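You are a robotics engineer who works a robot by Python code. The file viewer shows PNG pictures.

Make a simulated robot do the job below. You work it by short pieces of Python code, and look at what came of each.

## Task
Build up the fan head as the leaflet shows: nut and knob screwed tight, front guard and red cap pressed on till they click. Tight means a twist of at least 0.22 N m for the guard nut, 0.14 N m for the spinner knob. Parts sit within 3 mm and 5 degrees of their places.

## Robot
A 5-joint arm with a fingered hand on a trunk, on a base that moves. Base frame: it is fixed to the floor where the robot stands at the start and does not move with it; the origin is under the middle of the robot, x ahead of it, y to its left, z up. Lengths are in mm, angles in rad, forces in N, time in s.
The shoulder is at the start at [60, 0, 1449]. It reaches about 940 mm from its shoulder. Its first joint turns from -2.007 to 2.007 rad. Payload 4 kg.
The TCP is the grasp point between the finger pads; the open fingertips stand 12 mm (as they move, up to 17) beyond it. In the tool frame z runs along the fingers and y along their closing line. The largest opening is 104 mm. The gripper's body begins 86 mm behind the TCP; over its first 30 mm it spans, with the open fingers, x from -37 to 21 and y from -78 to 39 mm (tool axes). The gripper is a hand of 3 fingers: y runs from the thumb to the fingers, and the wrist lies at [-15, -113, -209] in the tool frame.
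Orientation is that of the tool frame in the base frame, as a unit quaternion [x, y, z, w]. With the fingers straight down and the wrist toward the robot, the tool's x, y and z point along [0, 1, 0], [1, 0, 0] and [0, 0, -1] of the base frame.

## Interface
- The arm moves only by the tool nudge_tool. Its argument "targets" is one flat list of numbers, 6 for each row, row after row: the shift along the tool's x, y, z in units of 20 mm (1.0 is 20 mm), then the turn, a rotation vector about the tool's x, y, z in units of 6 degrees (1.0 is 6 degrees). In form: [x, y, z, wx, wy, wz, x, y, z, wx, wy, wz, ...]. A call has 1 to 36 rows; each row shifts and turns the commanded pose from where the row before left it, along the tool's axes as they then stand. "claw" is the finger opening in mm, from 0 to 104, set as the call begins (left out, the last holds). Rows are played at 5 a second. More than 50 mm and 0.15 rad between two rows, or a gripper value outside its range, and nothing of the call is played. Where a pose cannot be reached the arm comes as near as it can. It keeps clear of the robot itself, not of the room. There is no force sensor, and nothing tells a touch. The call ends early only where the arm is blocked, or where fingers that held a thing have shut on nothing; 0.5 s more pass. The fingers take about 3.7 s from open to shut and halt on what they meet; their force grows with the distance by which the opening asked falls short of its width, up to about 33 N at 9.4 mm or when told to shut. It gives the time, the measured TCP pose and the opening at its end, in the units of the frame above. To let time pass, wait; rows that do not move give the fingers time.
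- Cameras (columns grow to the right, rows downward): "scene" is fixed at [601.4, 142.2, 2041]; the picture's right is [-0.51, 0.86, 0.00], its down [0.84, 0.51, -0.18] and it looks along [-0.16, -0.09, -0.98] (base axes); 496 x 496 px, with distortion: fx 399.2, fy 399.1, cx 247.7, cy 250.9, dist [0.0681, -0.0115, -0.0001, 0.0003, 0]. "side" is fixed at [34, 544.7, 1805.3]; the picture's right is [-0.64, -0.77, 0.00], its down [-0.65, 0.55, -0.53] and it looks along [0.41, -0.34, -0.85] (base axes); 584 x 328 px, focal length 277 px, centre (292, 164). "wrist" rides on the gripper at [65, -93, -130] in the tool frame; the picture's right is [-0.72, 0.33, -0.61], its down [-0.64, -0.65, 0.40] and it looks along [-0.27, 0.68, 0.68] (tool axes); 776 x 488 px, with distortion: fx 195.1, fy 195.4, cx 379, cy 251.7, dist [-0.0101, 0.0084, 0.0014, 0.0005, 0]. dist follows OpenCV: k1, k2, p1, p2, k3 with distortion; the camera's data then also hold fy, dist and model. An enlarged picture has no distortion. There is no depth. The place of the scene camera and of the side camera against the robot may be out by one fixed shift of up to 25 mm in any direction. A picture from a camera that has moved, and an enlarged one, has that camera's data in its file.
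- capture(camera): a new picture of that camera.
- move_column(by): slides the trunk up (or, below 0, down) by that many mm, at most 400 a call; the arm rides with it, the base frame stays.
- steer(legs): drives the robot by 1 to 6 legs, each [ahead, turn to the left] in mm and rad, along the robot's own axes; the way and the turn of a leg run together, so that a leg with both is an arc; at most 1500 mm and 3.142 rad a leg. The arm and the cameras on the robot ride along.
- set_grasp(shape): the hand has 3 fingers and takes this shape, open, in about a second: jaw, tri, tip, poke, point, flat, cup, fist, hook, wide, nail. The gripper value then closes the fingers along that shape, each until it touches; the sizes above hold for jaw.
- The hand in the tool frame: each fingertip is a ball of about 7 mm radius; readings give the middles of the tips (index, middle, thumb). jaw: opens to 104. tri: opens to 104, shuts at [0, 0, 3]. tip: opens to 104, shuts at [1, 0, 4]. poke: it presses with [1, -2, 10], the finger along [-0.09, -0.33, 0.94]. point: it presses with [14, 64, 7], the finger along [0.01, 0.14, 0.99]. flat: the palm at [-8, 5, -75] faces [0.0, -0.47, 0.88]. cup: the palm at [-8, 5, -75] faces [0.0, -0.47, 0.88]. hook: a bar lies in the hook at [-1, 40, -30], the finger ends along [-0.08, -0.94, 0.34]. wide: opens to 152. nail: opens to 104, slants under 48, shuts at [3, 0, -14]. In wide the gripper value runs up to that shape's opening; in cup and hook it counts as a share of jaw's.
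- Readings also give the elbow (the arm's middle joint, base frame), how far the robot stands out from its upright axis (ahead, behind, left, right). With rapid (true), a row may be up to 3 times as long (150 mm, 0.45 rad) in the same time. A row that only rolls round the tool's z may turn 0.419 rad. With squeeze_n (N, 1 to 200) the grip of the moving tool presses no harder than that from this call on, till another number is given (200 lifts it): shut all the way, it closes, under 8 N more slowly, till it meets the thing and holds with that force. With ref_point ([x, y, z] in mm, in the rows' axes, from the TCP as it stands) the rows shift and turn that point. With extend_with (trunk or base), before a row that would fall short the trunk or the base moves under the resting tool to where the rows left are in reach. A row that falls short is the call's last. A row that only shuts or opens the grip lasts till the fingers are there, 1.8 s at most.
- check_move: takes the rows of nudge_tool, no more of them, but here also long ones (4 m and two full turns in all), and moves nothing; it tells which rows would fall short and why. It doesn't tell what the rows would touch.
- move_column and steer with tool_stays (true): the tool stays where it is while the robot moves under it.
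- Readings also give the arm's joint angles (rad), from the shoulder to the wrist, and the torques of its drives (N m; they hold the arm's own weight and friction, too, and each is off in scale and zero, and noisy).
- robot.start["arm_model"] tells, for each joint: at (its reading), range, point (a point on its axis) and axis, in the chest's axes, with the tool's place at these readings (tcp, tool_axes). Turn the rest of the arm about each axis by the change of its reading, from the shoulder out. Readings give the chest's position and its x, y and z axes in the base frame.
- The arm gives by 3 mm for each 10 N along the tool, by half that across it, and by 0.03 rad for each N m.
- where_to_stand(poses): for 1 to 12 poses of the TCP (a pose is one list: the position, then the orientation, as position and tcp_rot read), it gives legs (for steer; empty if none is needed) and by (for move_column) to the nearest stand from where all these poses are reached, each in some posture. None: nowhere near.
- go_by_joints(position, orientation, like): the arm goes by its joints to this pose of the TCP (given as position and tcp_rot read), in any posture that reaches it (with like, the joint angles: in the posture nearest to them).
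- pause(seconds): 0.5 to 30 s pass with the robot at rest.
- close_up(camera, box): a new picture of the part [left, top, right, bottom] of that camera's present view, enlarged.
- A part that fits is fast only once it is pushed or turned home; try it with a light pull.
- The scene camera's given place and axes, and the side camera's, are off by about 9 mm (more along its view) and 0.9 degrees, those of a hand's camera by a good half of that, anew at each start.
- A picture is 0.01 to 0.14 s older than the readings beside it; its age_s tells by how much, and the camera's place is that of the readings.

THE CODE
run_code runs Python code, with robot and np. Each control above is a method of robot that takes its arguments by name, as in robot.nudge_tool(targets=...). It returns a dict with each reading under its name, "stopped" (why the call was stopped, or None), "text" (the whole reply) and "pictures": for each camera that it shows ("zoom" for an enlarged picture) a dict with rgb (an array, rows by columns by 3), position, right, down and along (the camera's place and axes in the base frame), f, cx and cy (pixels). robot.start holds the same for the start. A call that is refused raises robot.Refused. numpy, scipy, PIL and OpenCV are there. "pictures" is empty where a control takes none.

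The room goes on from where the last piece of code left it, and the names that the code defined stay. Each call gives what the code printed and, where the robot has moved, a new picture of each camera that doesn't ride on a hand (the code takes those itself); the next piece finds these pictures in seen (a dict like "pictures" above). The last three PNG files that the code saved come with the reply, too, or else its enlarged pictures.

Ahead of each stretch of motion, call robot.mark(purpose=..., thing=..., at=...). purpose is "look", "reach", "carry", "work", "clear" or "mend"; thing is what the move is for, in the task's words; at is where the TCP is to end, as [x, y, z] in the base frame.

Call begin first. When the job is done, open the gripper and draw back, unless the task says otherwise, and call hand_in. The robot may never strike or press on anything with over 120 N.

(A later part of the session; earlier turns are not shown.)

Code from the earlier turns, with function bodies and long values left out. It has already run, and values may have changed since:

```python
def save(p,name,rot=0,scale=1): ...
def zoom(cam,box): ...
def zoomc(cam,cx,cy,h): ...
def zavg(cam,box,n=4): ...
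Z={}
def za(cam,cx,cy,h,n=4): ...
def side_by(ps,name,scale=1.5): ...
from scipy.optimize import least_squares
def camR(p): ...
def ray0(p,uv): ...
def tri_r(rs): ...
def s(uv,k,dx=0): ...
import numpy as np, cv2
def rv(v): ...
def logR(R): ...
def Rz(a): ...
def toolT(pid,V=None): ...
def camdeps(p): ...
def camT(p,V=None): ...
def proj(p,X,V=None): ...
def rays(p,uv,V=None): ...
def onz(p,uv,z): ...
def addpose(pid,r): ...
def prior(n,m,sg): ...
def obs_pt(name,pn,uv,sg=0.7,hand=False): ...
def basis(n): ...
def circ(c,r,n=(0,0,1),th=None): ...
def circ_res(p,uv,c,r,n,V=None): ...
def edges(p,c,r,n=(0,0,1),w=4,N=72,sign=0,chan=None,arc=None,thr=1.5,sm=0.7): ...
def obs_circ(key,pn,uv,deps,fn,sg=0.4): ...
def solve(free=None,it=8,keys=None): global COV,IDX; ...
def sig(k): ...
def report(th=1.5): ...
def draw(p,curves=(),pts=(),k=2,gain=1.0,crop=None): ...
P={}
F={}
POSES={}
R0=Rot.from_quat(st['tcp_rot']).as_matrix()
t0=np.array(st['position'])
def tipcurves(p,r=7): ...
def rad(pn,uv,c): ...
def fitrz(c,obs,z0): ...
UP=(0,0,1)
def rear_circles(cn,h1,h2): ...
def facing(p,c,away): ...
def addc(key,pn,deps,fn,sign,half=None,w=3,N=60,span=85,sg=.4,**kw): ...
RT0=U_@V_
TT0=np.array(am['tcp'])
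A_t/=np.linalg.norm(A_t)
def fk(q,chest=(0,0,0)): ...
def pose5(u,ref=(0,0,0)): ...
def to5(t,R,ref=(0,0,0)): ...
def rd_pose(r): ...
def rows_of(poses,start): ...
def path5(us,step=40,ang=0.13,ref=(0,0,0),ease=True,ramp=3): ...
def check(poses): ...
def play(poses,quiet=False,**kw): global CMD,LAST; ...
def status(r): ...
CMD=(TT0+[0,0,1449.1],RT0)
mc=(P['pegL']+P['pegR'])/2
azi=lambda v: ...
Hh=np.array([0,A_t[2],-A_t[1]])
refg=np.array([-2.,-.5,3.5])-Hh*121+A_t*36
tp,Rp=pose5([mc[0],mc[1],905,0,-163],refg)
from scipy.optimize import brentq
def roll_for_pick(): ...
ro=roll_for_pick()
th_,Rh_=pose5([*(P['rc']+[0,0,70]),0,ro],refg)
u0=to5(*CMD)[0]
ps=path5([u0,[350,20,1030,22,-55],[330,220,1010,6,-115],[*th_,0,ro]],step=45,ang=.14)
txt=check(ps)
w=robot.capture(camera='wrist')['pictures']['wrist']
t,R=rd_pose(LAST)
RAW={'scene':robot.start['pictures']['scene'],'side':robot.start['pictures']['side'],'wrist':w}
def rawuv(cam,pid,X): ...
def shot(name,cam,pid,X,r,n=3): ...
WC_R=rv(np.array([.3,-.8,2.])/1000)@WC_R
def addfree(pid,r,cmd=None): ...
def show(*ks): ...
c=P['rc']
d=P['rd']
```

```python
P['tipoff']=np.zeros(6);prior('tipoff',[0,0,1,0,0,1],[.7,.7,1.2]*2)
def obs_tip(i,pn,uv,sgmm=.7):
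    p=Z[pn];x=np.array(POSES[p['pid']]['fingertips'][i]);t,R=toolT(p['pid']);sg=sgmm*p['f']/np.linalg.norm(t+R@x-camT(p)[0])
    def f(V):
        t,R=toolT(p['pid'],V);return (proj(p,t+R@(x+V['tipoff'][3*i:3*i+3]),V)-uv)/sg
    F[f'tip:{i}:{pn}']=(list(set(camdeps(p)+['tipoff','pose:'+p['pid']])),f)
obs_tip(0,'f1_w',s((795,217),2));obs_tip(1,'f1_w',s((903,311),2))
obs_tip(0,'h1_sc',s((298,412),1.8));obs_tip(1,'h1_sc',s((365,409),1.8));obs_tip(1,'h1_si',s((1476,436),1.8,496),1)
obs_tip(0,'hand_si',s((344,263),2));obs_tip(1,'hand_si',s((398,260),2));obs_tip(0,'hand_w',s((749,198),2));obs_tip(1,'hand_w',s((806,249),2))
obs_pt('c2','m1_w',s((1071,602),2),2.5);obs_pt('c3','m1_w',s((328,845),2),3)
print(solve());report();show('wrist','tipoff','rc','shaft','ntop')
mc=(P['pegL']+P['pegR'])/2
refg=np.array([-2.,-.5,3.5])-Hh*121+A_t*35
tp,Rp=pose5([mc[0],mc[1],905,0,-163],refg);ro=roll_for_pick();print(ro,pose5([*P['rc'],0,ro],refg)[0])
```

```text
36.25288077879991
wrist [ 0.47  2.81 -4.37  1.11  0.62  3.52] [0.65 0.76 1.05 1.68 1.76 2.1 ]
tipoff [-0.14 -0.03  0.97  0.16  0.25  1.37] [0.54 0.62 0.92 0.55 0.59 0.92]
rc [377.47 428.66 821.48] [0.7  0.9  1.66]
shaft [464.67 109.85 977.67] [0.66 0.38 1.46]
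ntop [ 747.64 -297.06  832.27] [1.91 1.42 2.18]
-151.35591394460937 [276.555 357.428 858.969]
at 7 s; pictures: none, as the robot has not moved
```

```python
ug=[*P['rc'],0,ro]
ps=path5([to5(*CMD,refg)[0],np.array(ug)+[0,0,35,0,0],ug],step=20,ref=refg)
robot.mark(purpose='reach',thing='rear guard',at=[float(x) for x in ps[-1][0]])
play(ps)
r=play([CMD],claw=0,squeeze_n=28);print(r['fingertips'])
def look(pid,free=True):
    (addfree if free else addpose)(pid,LAST)
look('2',False)
shot('r2b_w','wrist','2',P['rc']+[0,0,30],150);c=P['rc'];d=P['rd']
save(draw(Z['r2b_w'],[circ(c+[0,0,d[4]],d[2]),circ(c+[0,0,d[4]],d[3]),circ(c,d[0])]+tipcurves(Z['r2b_w'])),'a.png')
shot('h2_si','side','2',CMD[0],70);shot('h2_sc','scene','2',CMD[0],70);side_by([Z['h2_sc'],Z['h2_si']],'b.png')
```

```text
t 8.6 pos [275.1 356.5 858.6] err [-1.455 -0.928 -0.369] rot err mrad [-1.   1.1  0.6] w 44.5 tq [0.75, -18.59, -1.41, -0.14, -0.05] chest [-0.1, 1.0, 1449.1] stop None
t 11.3 pos [275.1 356.2 858.4] err [-1.455 -1.228 -0.569] rot err mrad [-4.3  4.3  3.2] w 0.6 tq [0.25, -18.76, -1.79, -0.2, -0.07] chest [0.0, 0.9, 1449.1] stop None
[[6.4, 3.7, 3.5], [-10.5, 3.5, 1.9], [-0.1, -9.1, 2.4]]
at 11 s; pictures: scene, side, a.png, b.png
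```

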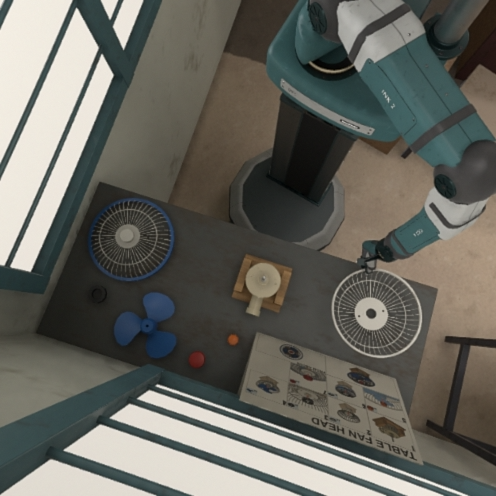

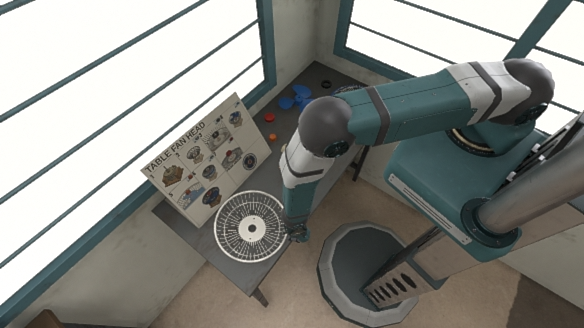

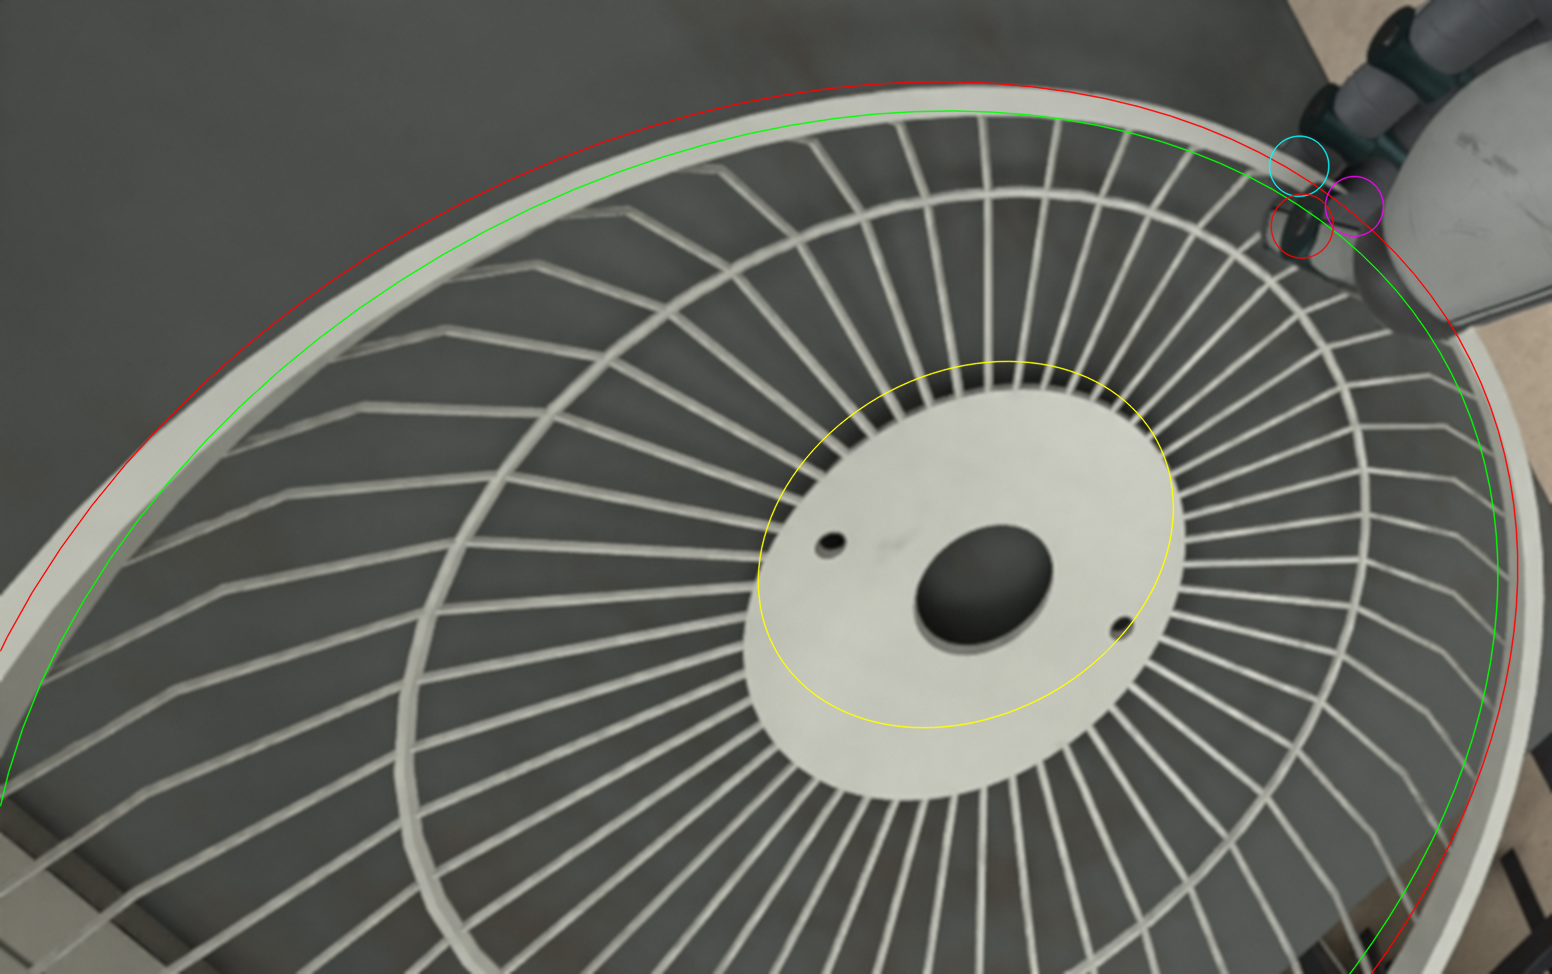

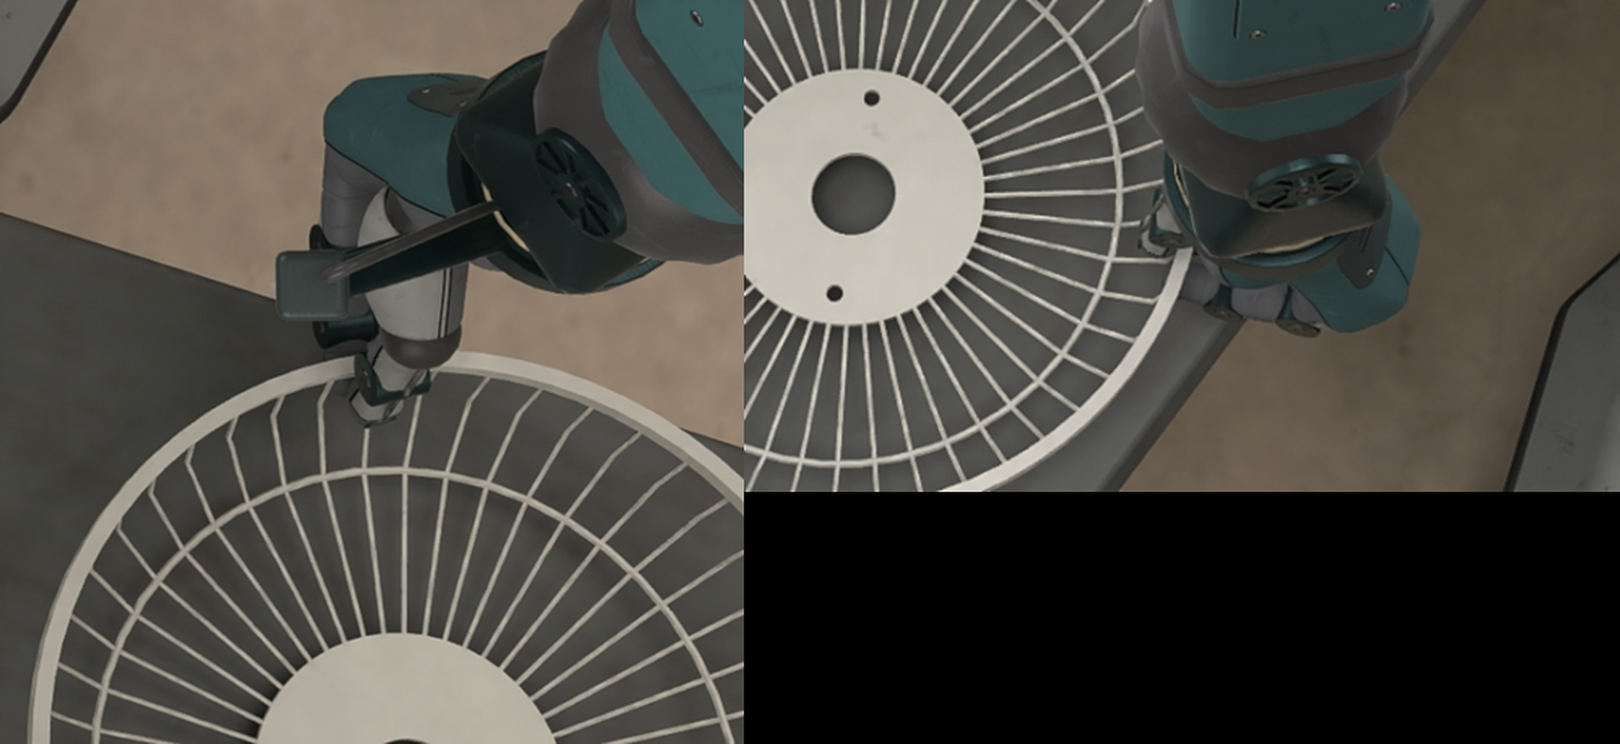

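```python
HR=np.linalg.norm(P['rh1']-P['rh2'])/2;print(HR,np.linalg.norm(P['pegL']-P['pegR'])/2)
def gT(v): return v[:3],rv([v[3]/1000,v[4]/1000,0])@Rz(v[5]/1000)
def g_pt(name,pn,key,x,uv,sg=.6):
    p=Z[pn];x=np.array(x,float)
    def f(V):
        t,R=gT(V[name]);return (proj(p,t+R@x,V)-uv)/sg
    F[f'gpt:{name}:{key}:{pn}']=(camdeps(p)+[name],f)
def g_circ(name,r,h):
    def fn(V):
        t,R=gT(V[name]);return t+R[:,2]*(h(V) if callable(h) else h),(r(V) if callable(r) else r),R[:,2]
    return fn
def guard_edges(name,pn,w=4,ks=('plate','hole','rimo','rimi')):
    for k,i,h,sgn in [('plate',0,0,-1),('hole',1,0,1),('rimo',2,1,-1),('rimi',3,1,1)]:
        if k in ks: addc(name+k,pn,[name,'rd'],g_circ(name,lambda V,i=i:V['rd'][i],lambda V,h=h:V['rd'][4]*h),sgn,half='far' if sgn<0 else 'near',span=100 if sgn<0 else 60,w=w)
def guard_curves(name):
    t,R=gT(P[name]);d=P['rd'];n=R[:,2]
    return [circ(t,d[0],n),circ(t,d[1],n),circ(t+n*d[4],d[2],n),circ(t+n*d[4],d[3],n),circ(t+R[:,0]*HR,3,n),circ(t-R[:,0]*HR,3,n)]
P['g2']=np.r_[P['rc'],0,0,1000*np.radians(azi(P['rh2']-P['rh1']))]
g_pt('g2','r2b_w','h1',[-HR,0,0],s((830,545),2));g_pt('g2','r2b_w','h2',[HR,0,0],s((1121.5,628.5),2))
g_pt('g2','h2_si','h1',[-HR,0,0],s((872,98),1.5,496));g_pt('g2','h2_si','h2',[HR,0,0],s((834.5,293.5),1.5,496))
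P['g2'][2]+=5;P['g2'][3:5]=[50,-70]
prior('g2',P['g2'],[10,10,3,30,30,100]);solve(['g2'])
for w_ in (8,4,3):
    for pn in ['r2b_w','h2_si','h2_sc']: guard_edges('g2',pn,w_)
    print(solve(['g2']))
F.pop('prior:g2');print(solve());report();show('g2','rc','wrist')
def ginfo(name,pid):
    t,R=gT(P[name]);tt,Rt=toolT(pid);n=Rt.T@R[:,2]
    print('centre',t,'normal',R[:,2],'tilt',np.degrees(np.arccos(R[2,2])),'yaw',azi(R[:,0]),'| in hand: c',Rt.T@(t-tt),'tilt along h',np.degrees(n@Hh),'along x',np.degrees(n[0]))
    return Rt.T@(t-tt),Rt.T@R
ginfo('g2','2');print(azi(P['rh2']-P['rh1']))
save(draw(Z['r2b_w'],guard_curves('g2')),'a.png')
```

```text
37.08577930997114 36.99120823316322
371.37238555003097
350.03861628652226
332.561953796211
178.7466442024841
  prior:wrist [ 0.1  1.  -1.5  0.5  0.2  0.7]
  circ:g2rimi:r2b_w 1.6
  circ:g2rimo:h2_si [-3.9  4.   4.1  3.9  3.1]
g2 [ 376.42  433.08  832.63   43.95  -86.95 2327.42] [0.69 0.73 1.39 1.66 1.51 4.56]
rc [377.1  428.34 822.03] [0.68 0.72 1.42]
wrist [ 0.33  3.04 -4.54  2.38  1.25  3.31] [0.57 0.7  1.02 1.44 1.67 2.02]
centre [376.419 433.082 832.634] normal [-0.087 -0.044  0.995] tilt 5.5818824653387065 yaw 133.27745738928004 | in hand: c [ -6.217 -86.127  95.956] tilt along h 5.797934968788228 along x -0.5392248109317784
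131.01371242524777
at 11 s; pictures: a.png
```

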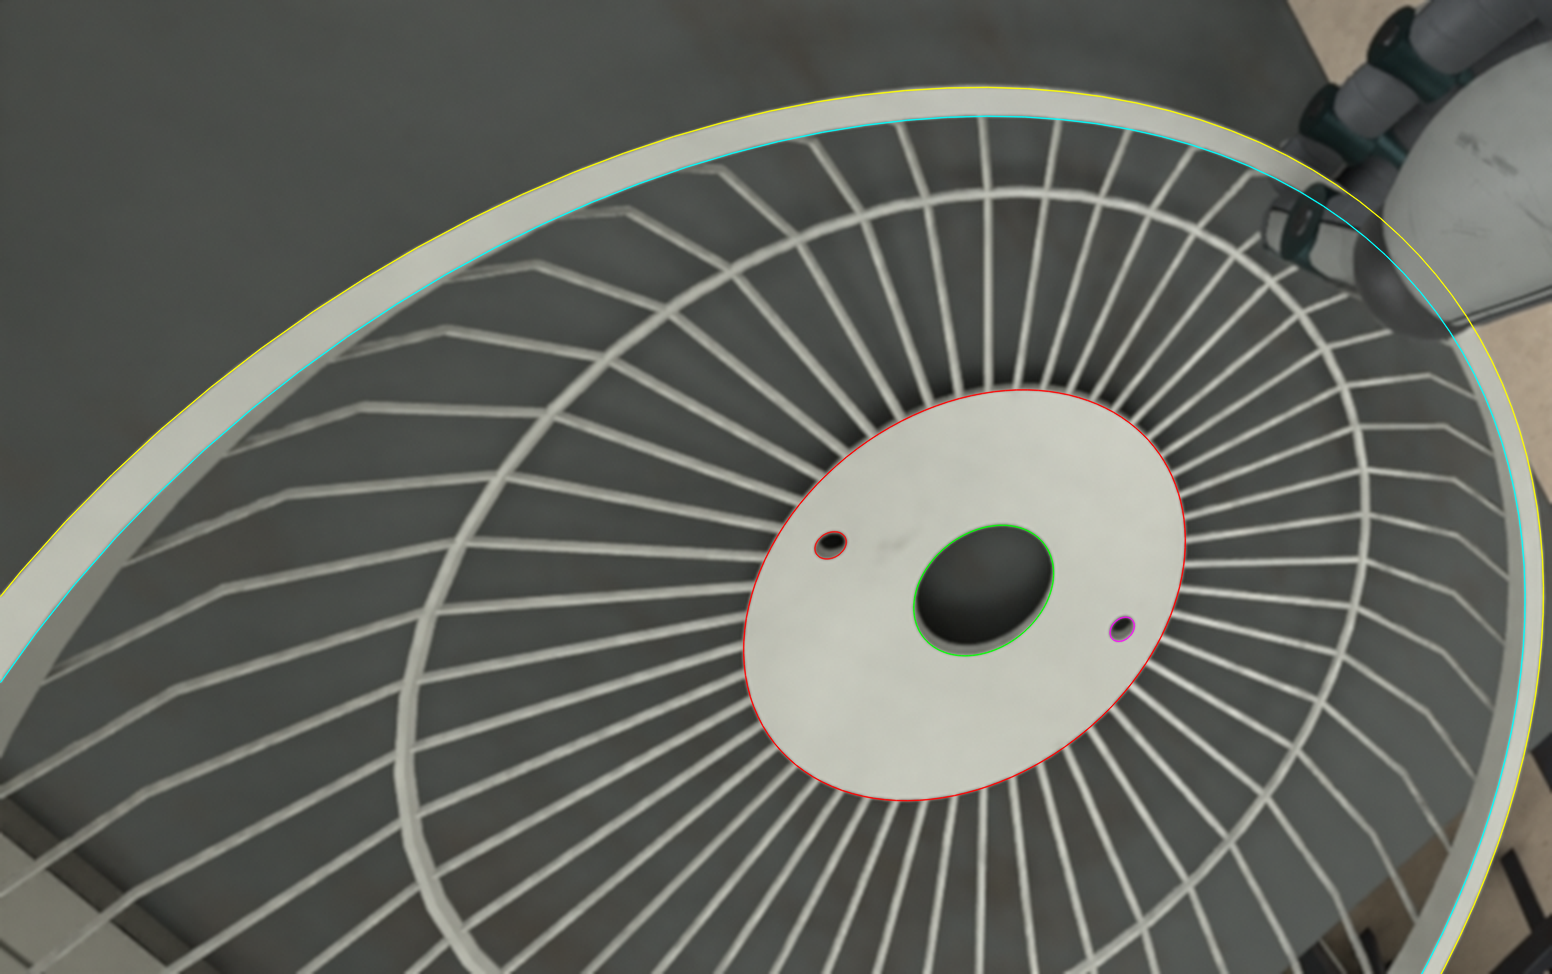

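```python
F.pop('circ:g2rimo:h2_si');F.pop('circ:g2rimi:r2b_w');print(solve());report()
gc,gR=ginfo('g2','2')
def place_guard(gc,gR,X,yaw):
    def f(x):
        t,R=pose5([*X,x[0],x[1]],gc);G=R@gR
        return [np.degrees(G[0,2]),np.degrees(G[1,2]),20*(azi(G[:,0])-yaw)]
    r=least_squares(f,[0,-163]);return np.r_[X,r.x],r.fun
mc=(P['pegL']+P['pegR'])/2;pyaw=azi(P['pegL']-P['pegR']);print(mc,P['shaft'],pyaw)
uh,res=place_guard(gc,gR,[mc[0],mc[1],998],pyaw);print(uh,res)
u0=to5(*CMD,gc)[0];print(u0)
lerp=lambda a,b,k:np.array(a)*(1-k)+np.array(b)*k
w1=lerp(u0,uh,.04);w1[2]=900;w2=lerp(u0,uh,.35);w2[2]=1000;w3=lerp(u0,uh,.7);w3[2]=1015
ps=path5([u0,w1,w2,w3,uh],step=30,ref=gc,ramp=4);txt=check(ps);print(len(ps),txt)
if 'fall short' not in txt:
    robot.mark(purpose='carry',thing='rear guard',at=[float(x) for x in ps[-1][0]-[0,0,88]])
    r=play(ps);print(r['fingertips']);look('3')
    tt,Rt=toolT('3');G=Rt@gR;P['g3']=np.r_[tt+Rt@gc,-1000*G[1,2],1000*G[0,2],1000*np.radians(azi(G[:,0]))]
    shot('g3_w','wrist','3',P['g3'][:3]-[0,0,30],90);shot('g3_sc','scene','3',P['g3'][:3],60);shot('g3_si','side','3',P['g3'][:3],80)
    save(draw(Z['g3_w'],guard_curves('g3')),'a.png');save(draw(Z['g3_sc'],guard_curves('g3')),'b.png');save(draw(Z['g3_si'],guard_curves('g3')),'c.png')
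```

```text
79.16526745676504
  prior:wrist [ 0.1  1.  -1.5  0.4  0.2  0.7]
centre [376.423 433.048 832.728] normal [-0.087 -0.044  0.995] tilt 5.575248531154461 yaw 133.2711750085092 | in hand: c [ -6.167 -86.151  95.859] tilt along h 5.795205231287817 along x -0.5491276734134393
[464.194 110.022 912.749] [464.44  109.864 977.825] 103.03974505285058
[ 464.194  110.022  998.      -5.259 -160.087] [-1.026  2.272  0.018]
[ 377.592  433.784  834.267    0.    -151.356]
16 every row is in reach
fingertips at the last pose, as now bent (base frame): [[341.0, 90.0, 1029.0], [338.0, 106.0, 1030.0], [349.0, 97.0, 1037.0]]
t 15.1 pos [ 341.8   95.9 1033.8] err [ 0.817 -0.19   0.11 ] rot err mrad [-2.   4.4  2.5] w 0.0 tq [-0.07, -15.51, 0.22, -0.16, -0.07] chest [0.1, 0.8, 1449.1] stop None
[[5.2, 3.3, 4.6], [-10.6, 3.2, 3.1], [-0.1, -9.1, 2.4]]
at 15 s; pictures: scene, side, a.png, b.png, c.png
```

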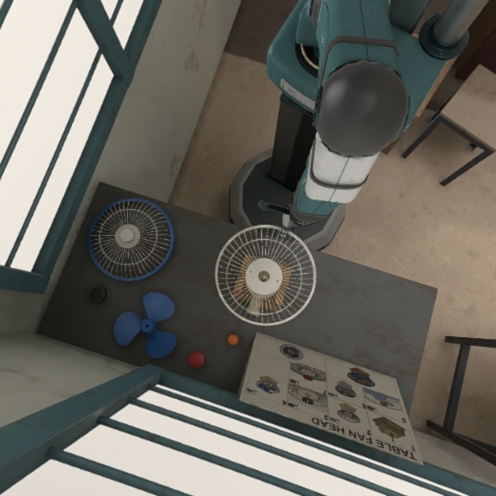

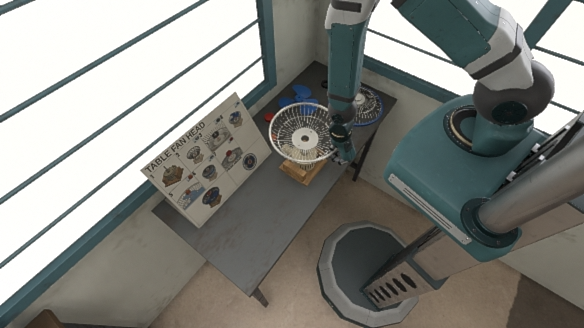

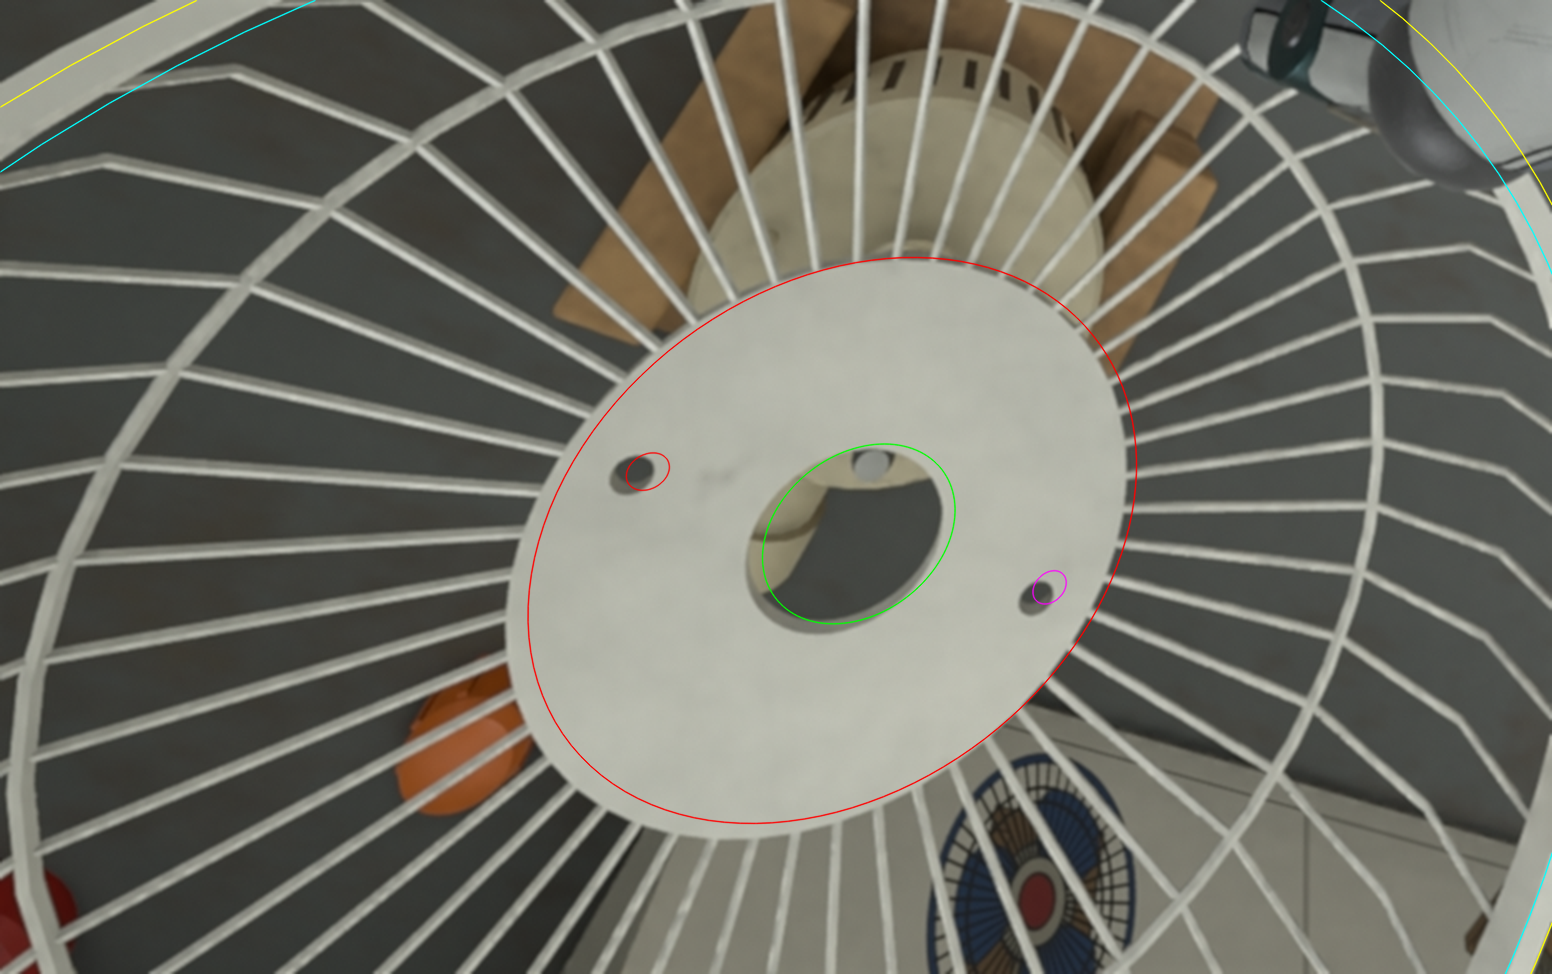

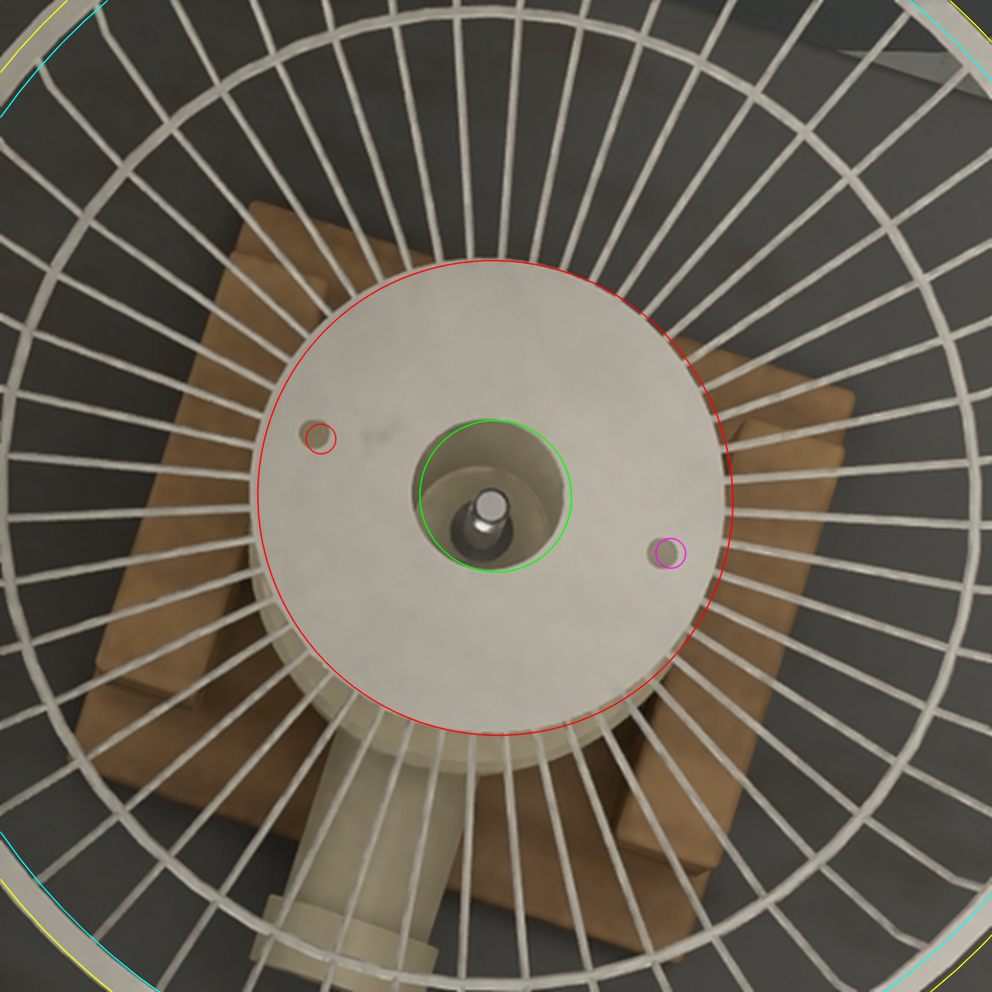

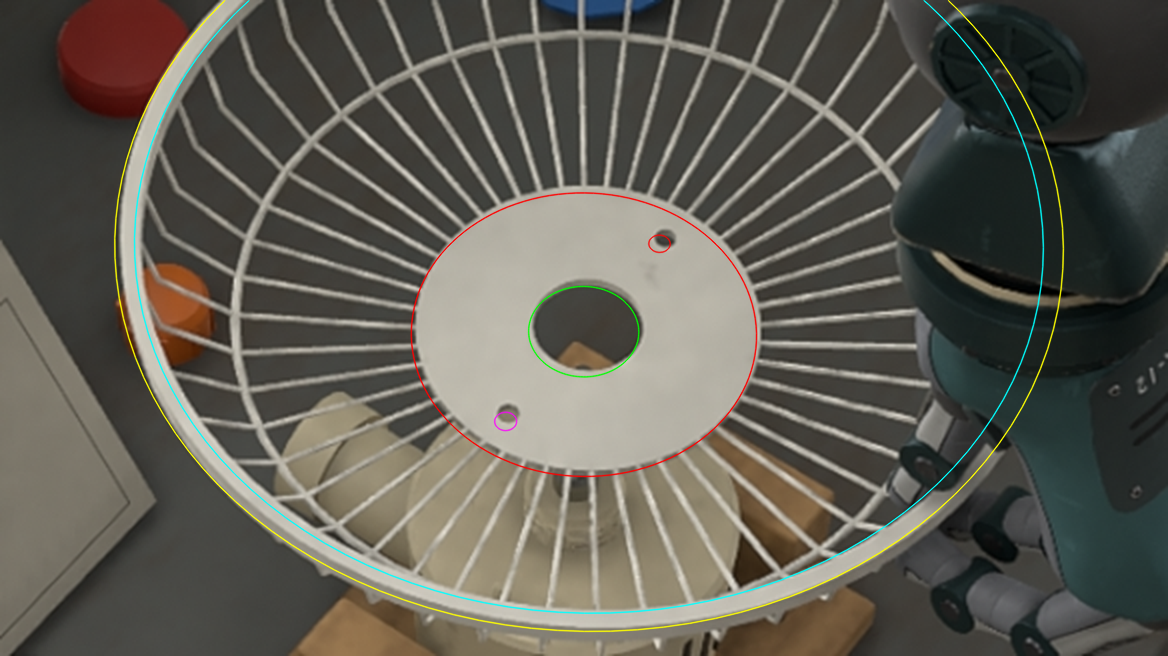

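```python
for pn,a,b in [('g3_w',(632,475),(1036.5,597.5)),('g3_sc',(314,434),(662,553)),('g3_si',(664.5,238.5),(508,413))]:
    g_pt('g3',pn,'h1',[-HR,0,0],s(a,2));g_pt('g3',pn,'h2',[HR,0,0],s(b,2))
obs_pt('shaft','g3_w',s((871,465),2),.8);obs_pt('shaft','g3_sc',s((491,505.5),2))
solve(['g3'])
for w_ in (6,3,2.5):
    for pn in ['g3_w','g3_si','g3_sc']: guard_edges('g3',pn,w_,('plate','hole','rimo'))
    print(solve(['g3']))
# motor model: axis xy shared
P['mz']=np.array([908,47.2,922,13.3,930,7.0])
F['axis']=(['shaft','pegL','pegR'],lambda V:np.r_[((V['pegL']+V['pegR'])/2-V['shaft'])[:2],V['pegL'][2]-V['pegR'][2]]/.15)
mfn=lambda i:(lambda V:(np.r_[V['shaft'][:2],V['mz'][2*i]],V['mz'][2*i+1],UP))
obs_circ('mtop','w0a',s([(100,559),(300,583),(450,574),(560,547),(640,498),(659,452),(640,402)],2),['shaft','mz'],mfn(0),1)
obs_circ('boss','w0a',s([(120,333),(200,357),(280,364),(335,347),(346,322),(320,288),(52,270)],2),['shaft','mz'],mfn(1),1)
obs_circ('collar','w0a',s([(97,243),(130,272),(190,291),(240,289),(252,273),(230,252)],2),['shaft','mz'],mfn(2),1)
print(solve());report();show('g3','shaft','pegL','pegR','mz','wrist','rd')
gc,gR=ginfo('g3','3')
cur=[circ(*mfn(i)(P)) for i in range(3)]+[circ(np.r_[P['shaft'][:2],P['mz'][0]],15),circ(P['shaft'],3)]
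save(draw(Z['w0a'],cur),'a.png');save(draw(Z['motor_si'],cur,k=3),'b.png')
```

```text
177.28197274104784
163.0885720278388
161.00004598888572
129.44645764278619
  circ:g3rimo:g3_si 1.06
  circ:mtop:w0a 1.09
g3 [ 465.21  108.44  998.8   -39.93  -28.44 1786.12] [0.46 0.28 1.07 2.46 2.44 3.02]
shaft [464.65 109.92 977.79] [0.47 0.3  1.14]
pegL [456.18 146.05 912.34] [0.5  0.34 1.2 ]
pegR [472.97  73.98 912.36] [0.5  0.32 1.2 ]
mz [907.37  47.44 922.66  13.34 930.68   6.69] [1.35 0.28 1.25 0.12 1.24 0.11]
wrist [ 0.23  3.12 -4.2   1.32  0.42  1.57] [0.43 0.48 0.97 1.34 1.5  1.62]
rd [ 48.11  15.37 126.25 120.96  50.04   3.  ] [   0.07    0.04    0.18    0.18    0.17 1000.  ]
centre [465.211 108.444 998.803] normal [-0.028  0.04   0.999] tilt 2.8090906268755136 yaw 102.31221032752282 | in hand: c [ -4.535 -87.392  95.193] tilt along h 6.572994292460833 along x -0.5516844763067208
at 15 s; pictures: a.png, b.png
```

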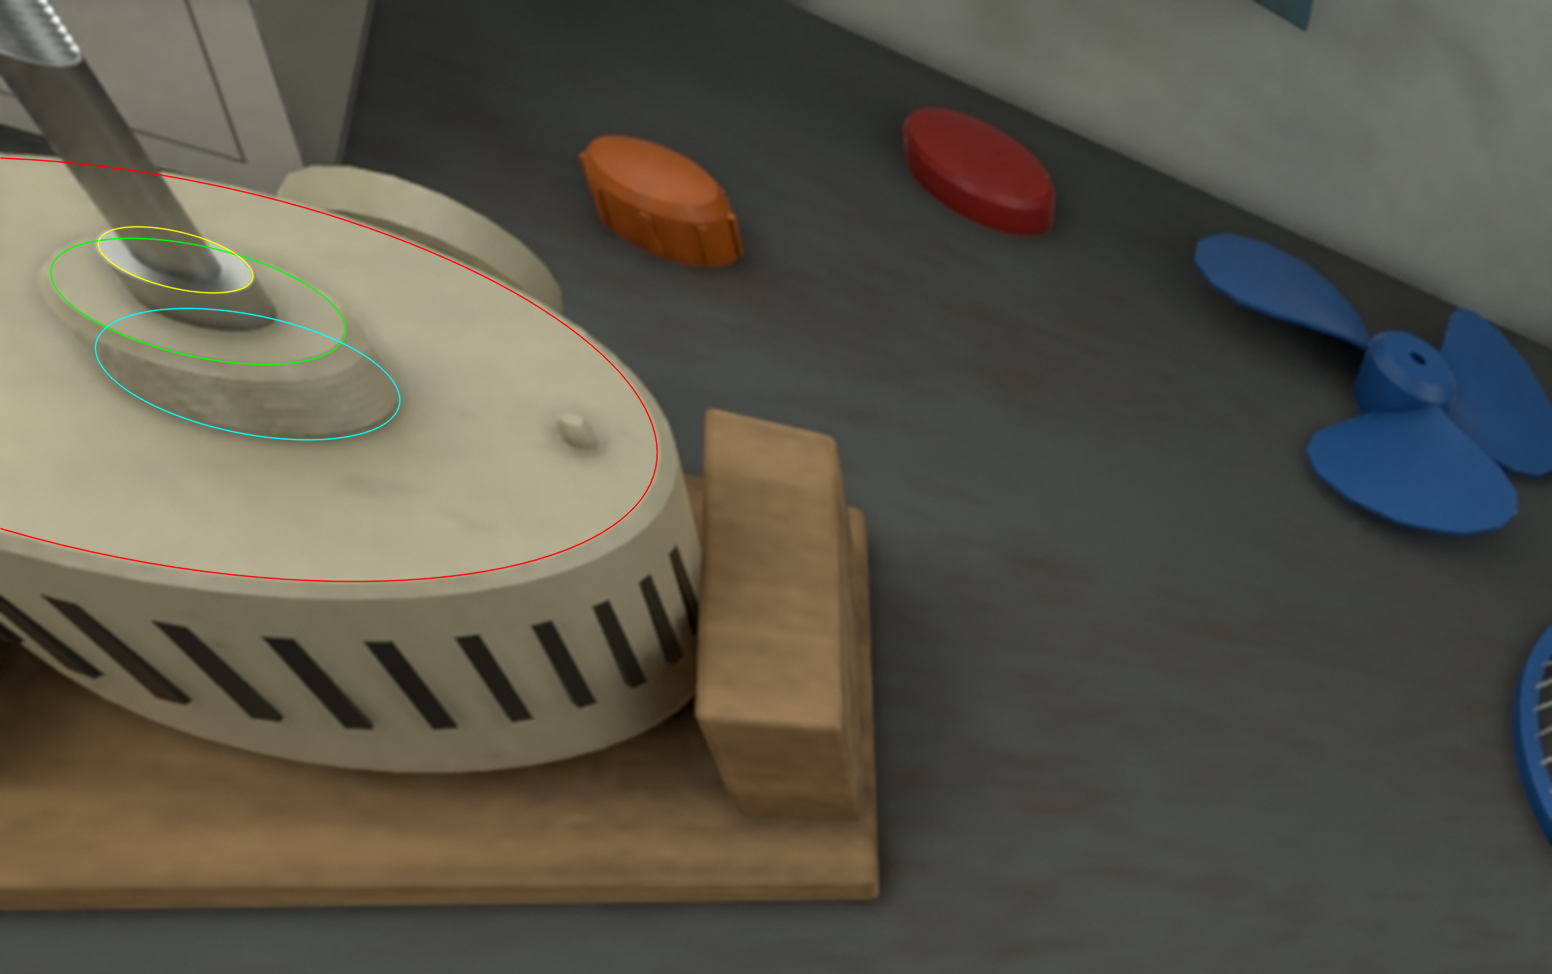

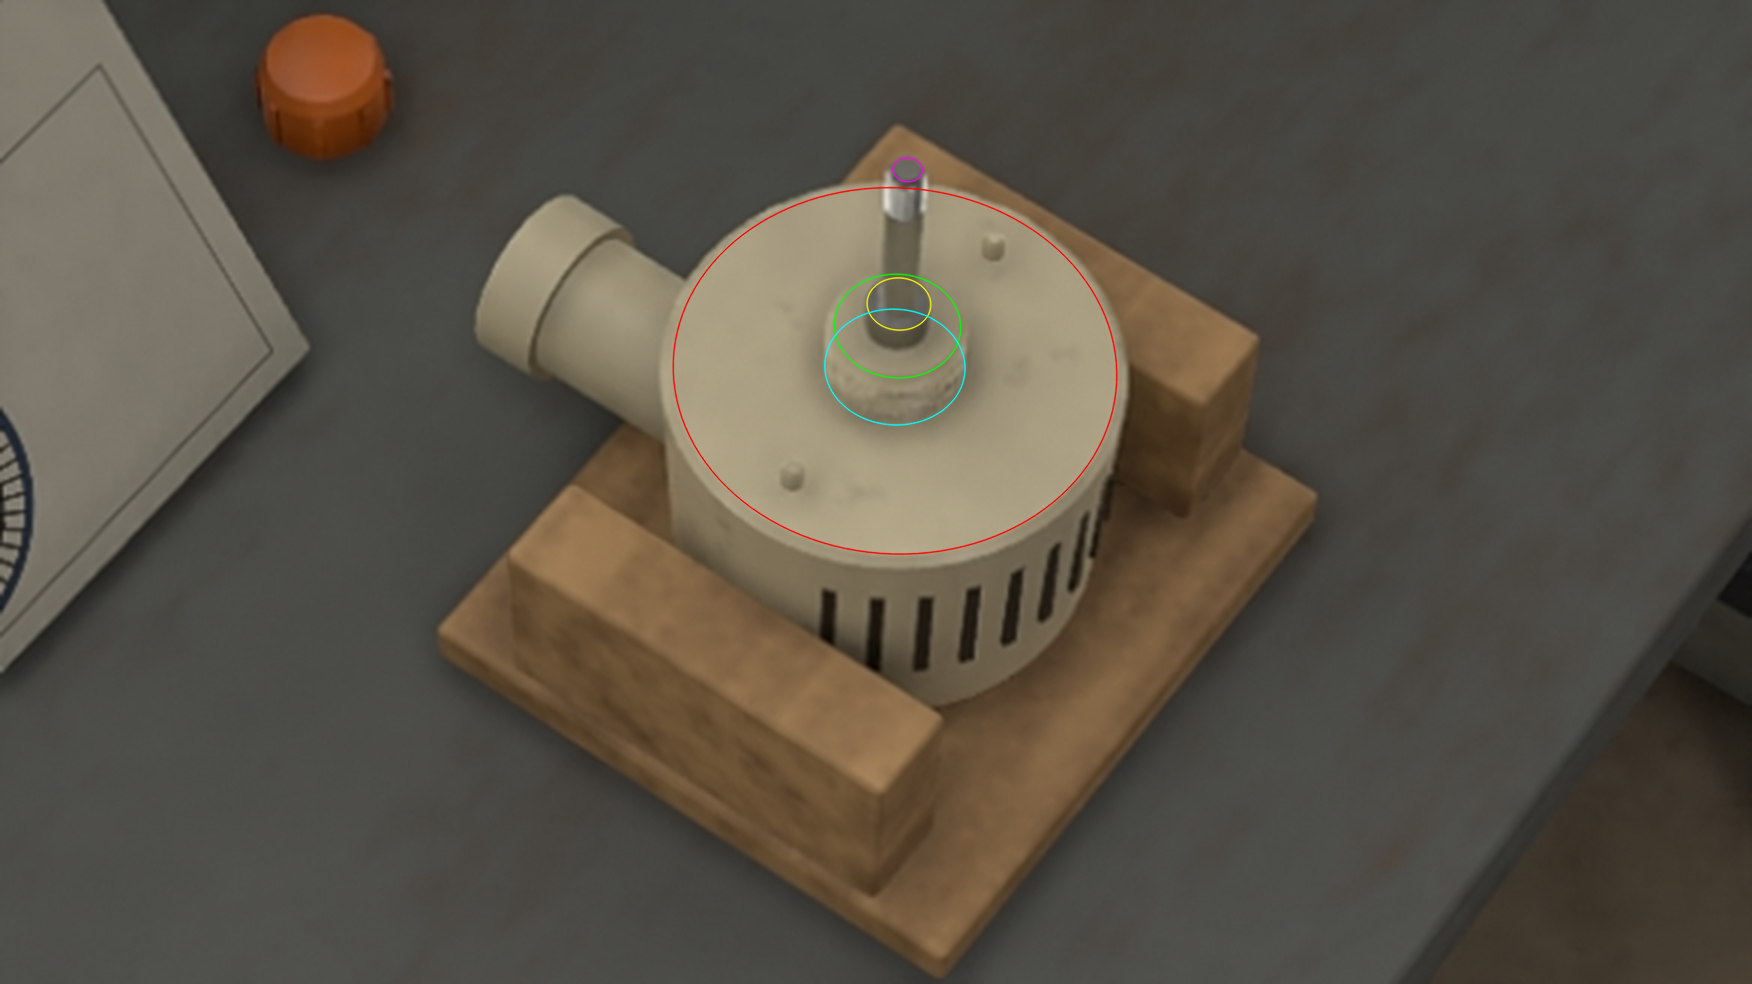

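```python
AXY=P['shaft'][:2].copy();pyaw=azi(P['pegL']-P['pegR'])
u1,res=place_guard(gc,gR,[*AXY,929.5],pyaw);print(u1,res)
ps=path5([to5(*CMD,gc)[0],u1],step=16,ref=gc)
r=play(ps);look('4')
def guard_shots(name,pid):
    tt,Rt=toolT(pid);G=Rt@gR;P[name]=np.r_[tt+Rt@gc,-1000*G[1,2],1000*G[0,2],1000*np.radians(azi(G[:,0]))]
    X=P[name][:3]
    shot(name+'_w','wrist',pid,X,55);shot(name+'_sc','scene',pid,X,60);shot(name+'_si','side',pid,X,80)
guard_shots('g4','4')
save(draw(Z['g4_w'],guard_curves('g4')+[circ(*mfn(1)(P))]),'a.png');save(draw(Z['g4_sc'],guard_curves('g4'),k=4)[500:1500,500:1500],'b.png');save(draw(Z['g4_si'],guard_curves('g4')),'c.png')
```

```text
[ 464.647  109.919  929.5     -6.038 -161.111] [-1.088  2.419  0.022]
t 16.9 pos [341.8  94.9 965.6] err [ 0.515 -0.926  0.004] rot err mrad [ 0.2 -1.5 -2.6] w 0.5 tq [0.51, -16.67, 0.74, -0.25, -0.02] chest [0.2, 0.7, 1449.1] stop None
at 17 s; pictures: scene, side, a.png, b.png, c.png
```

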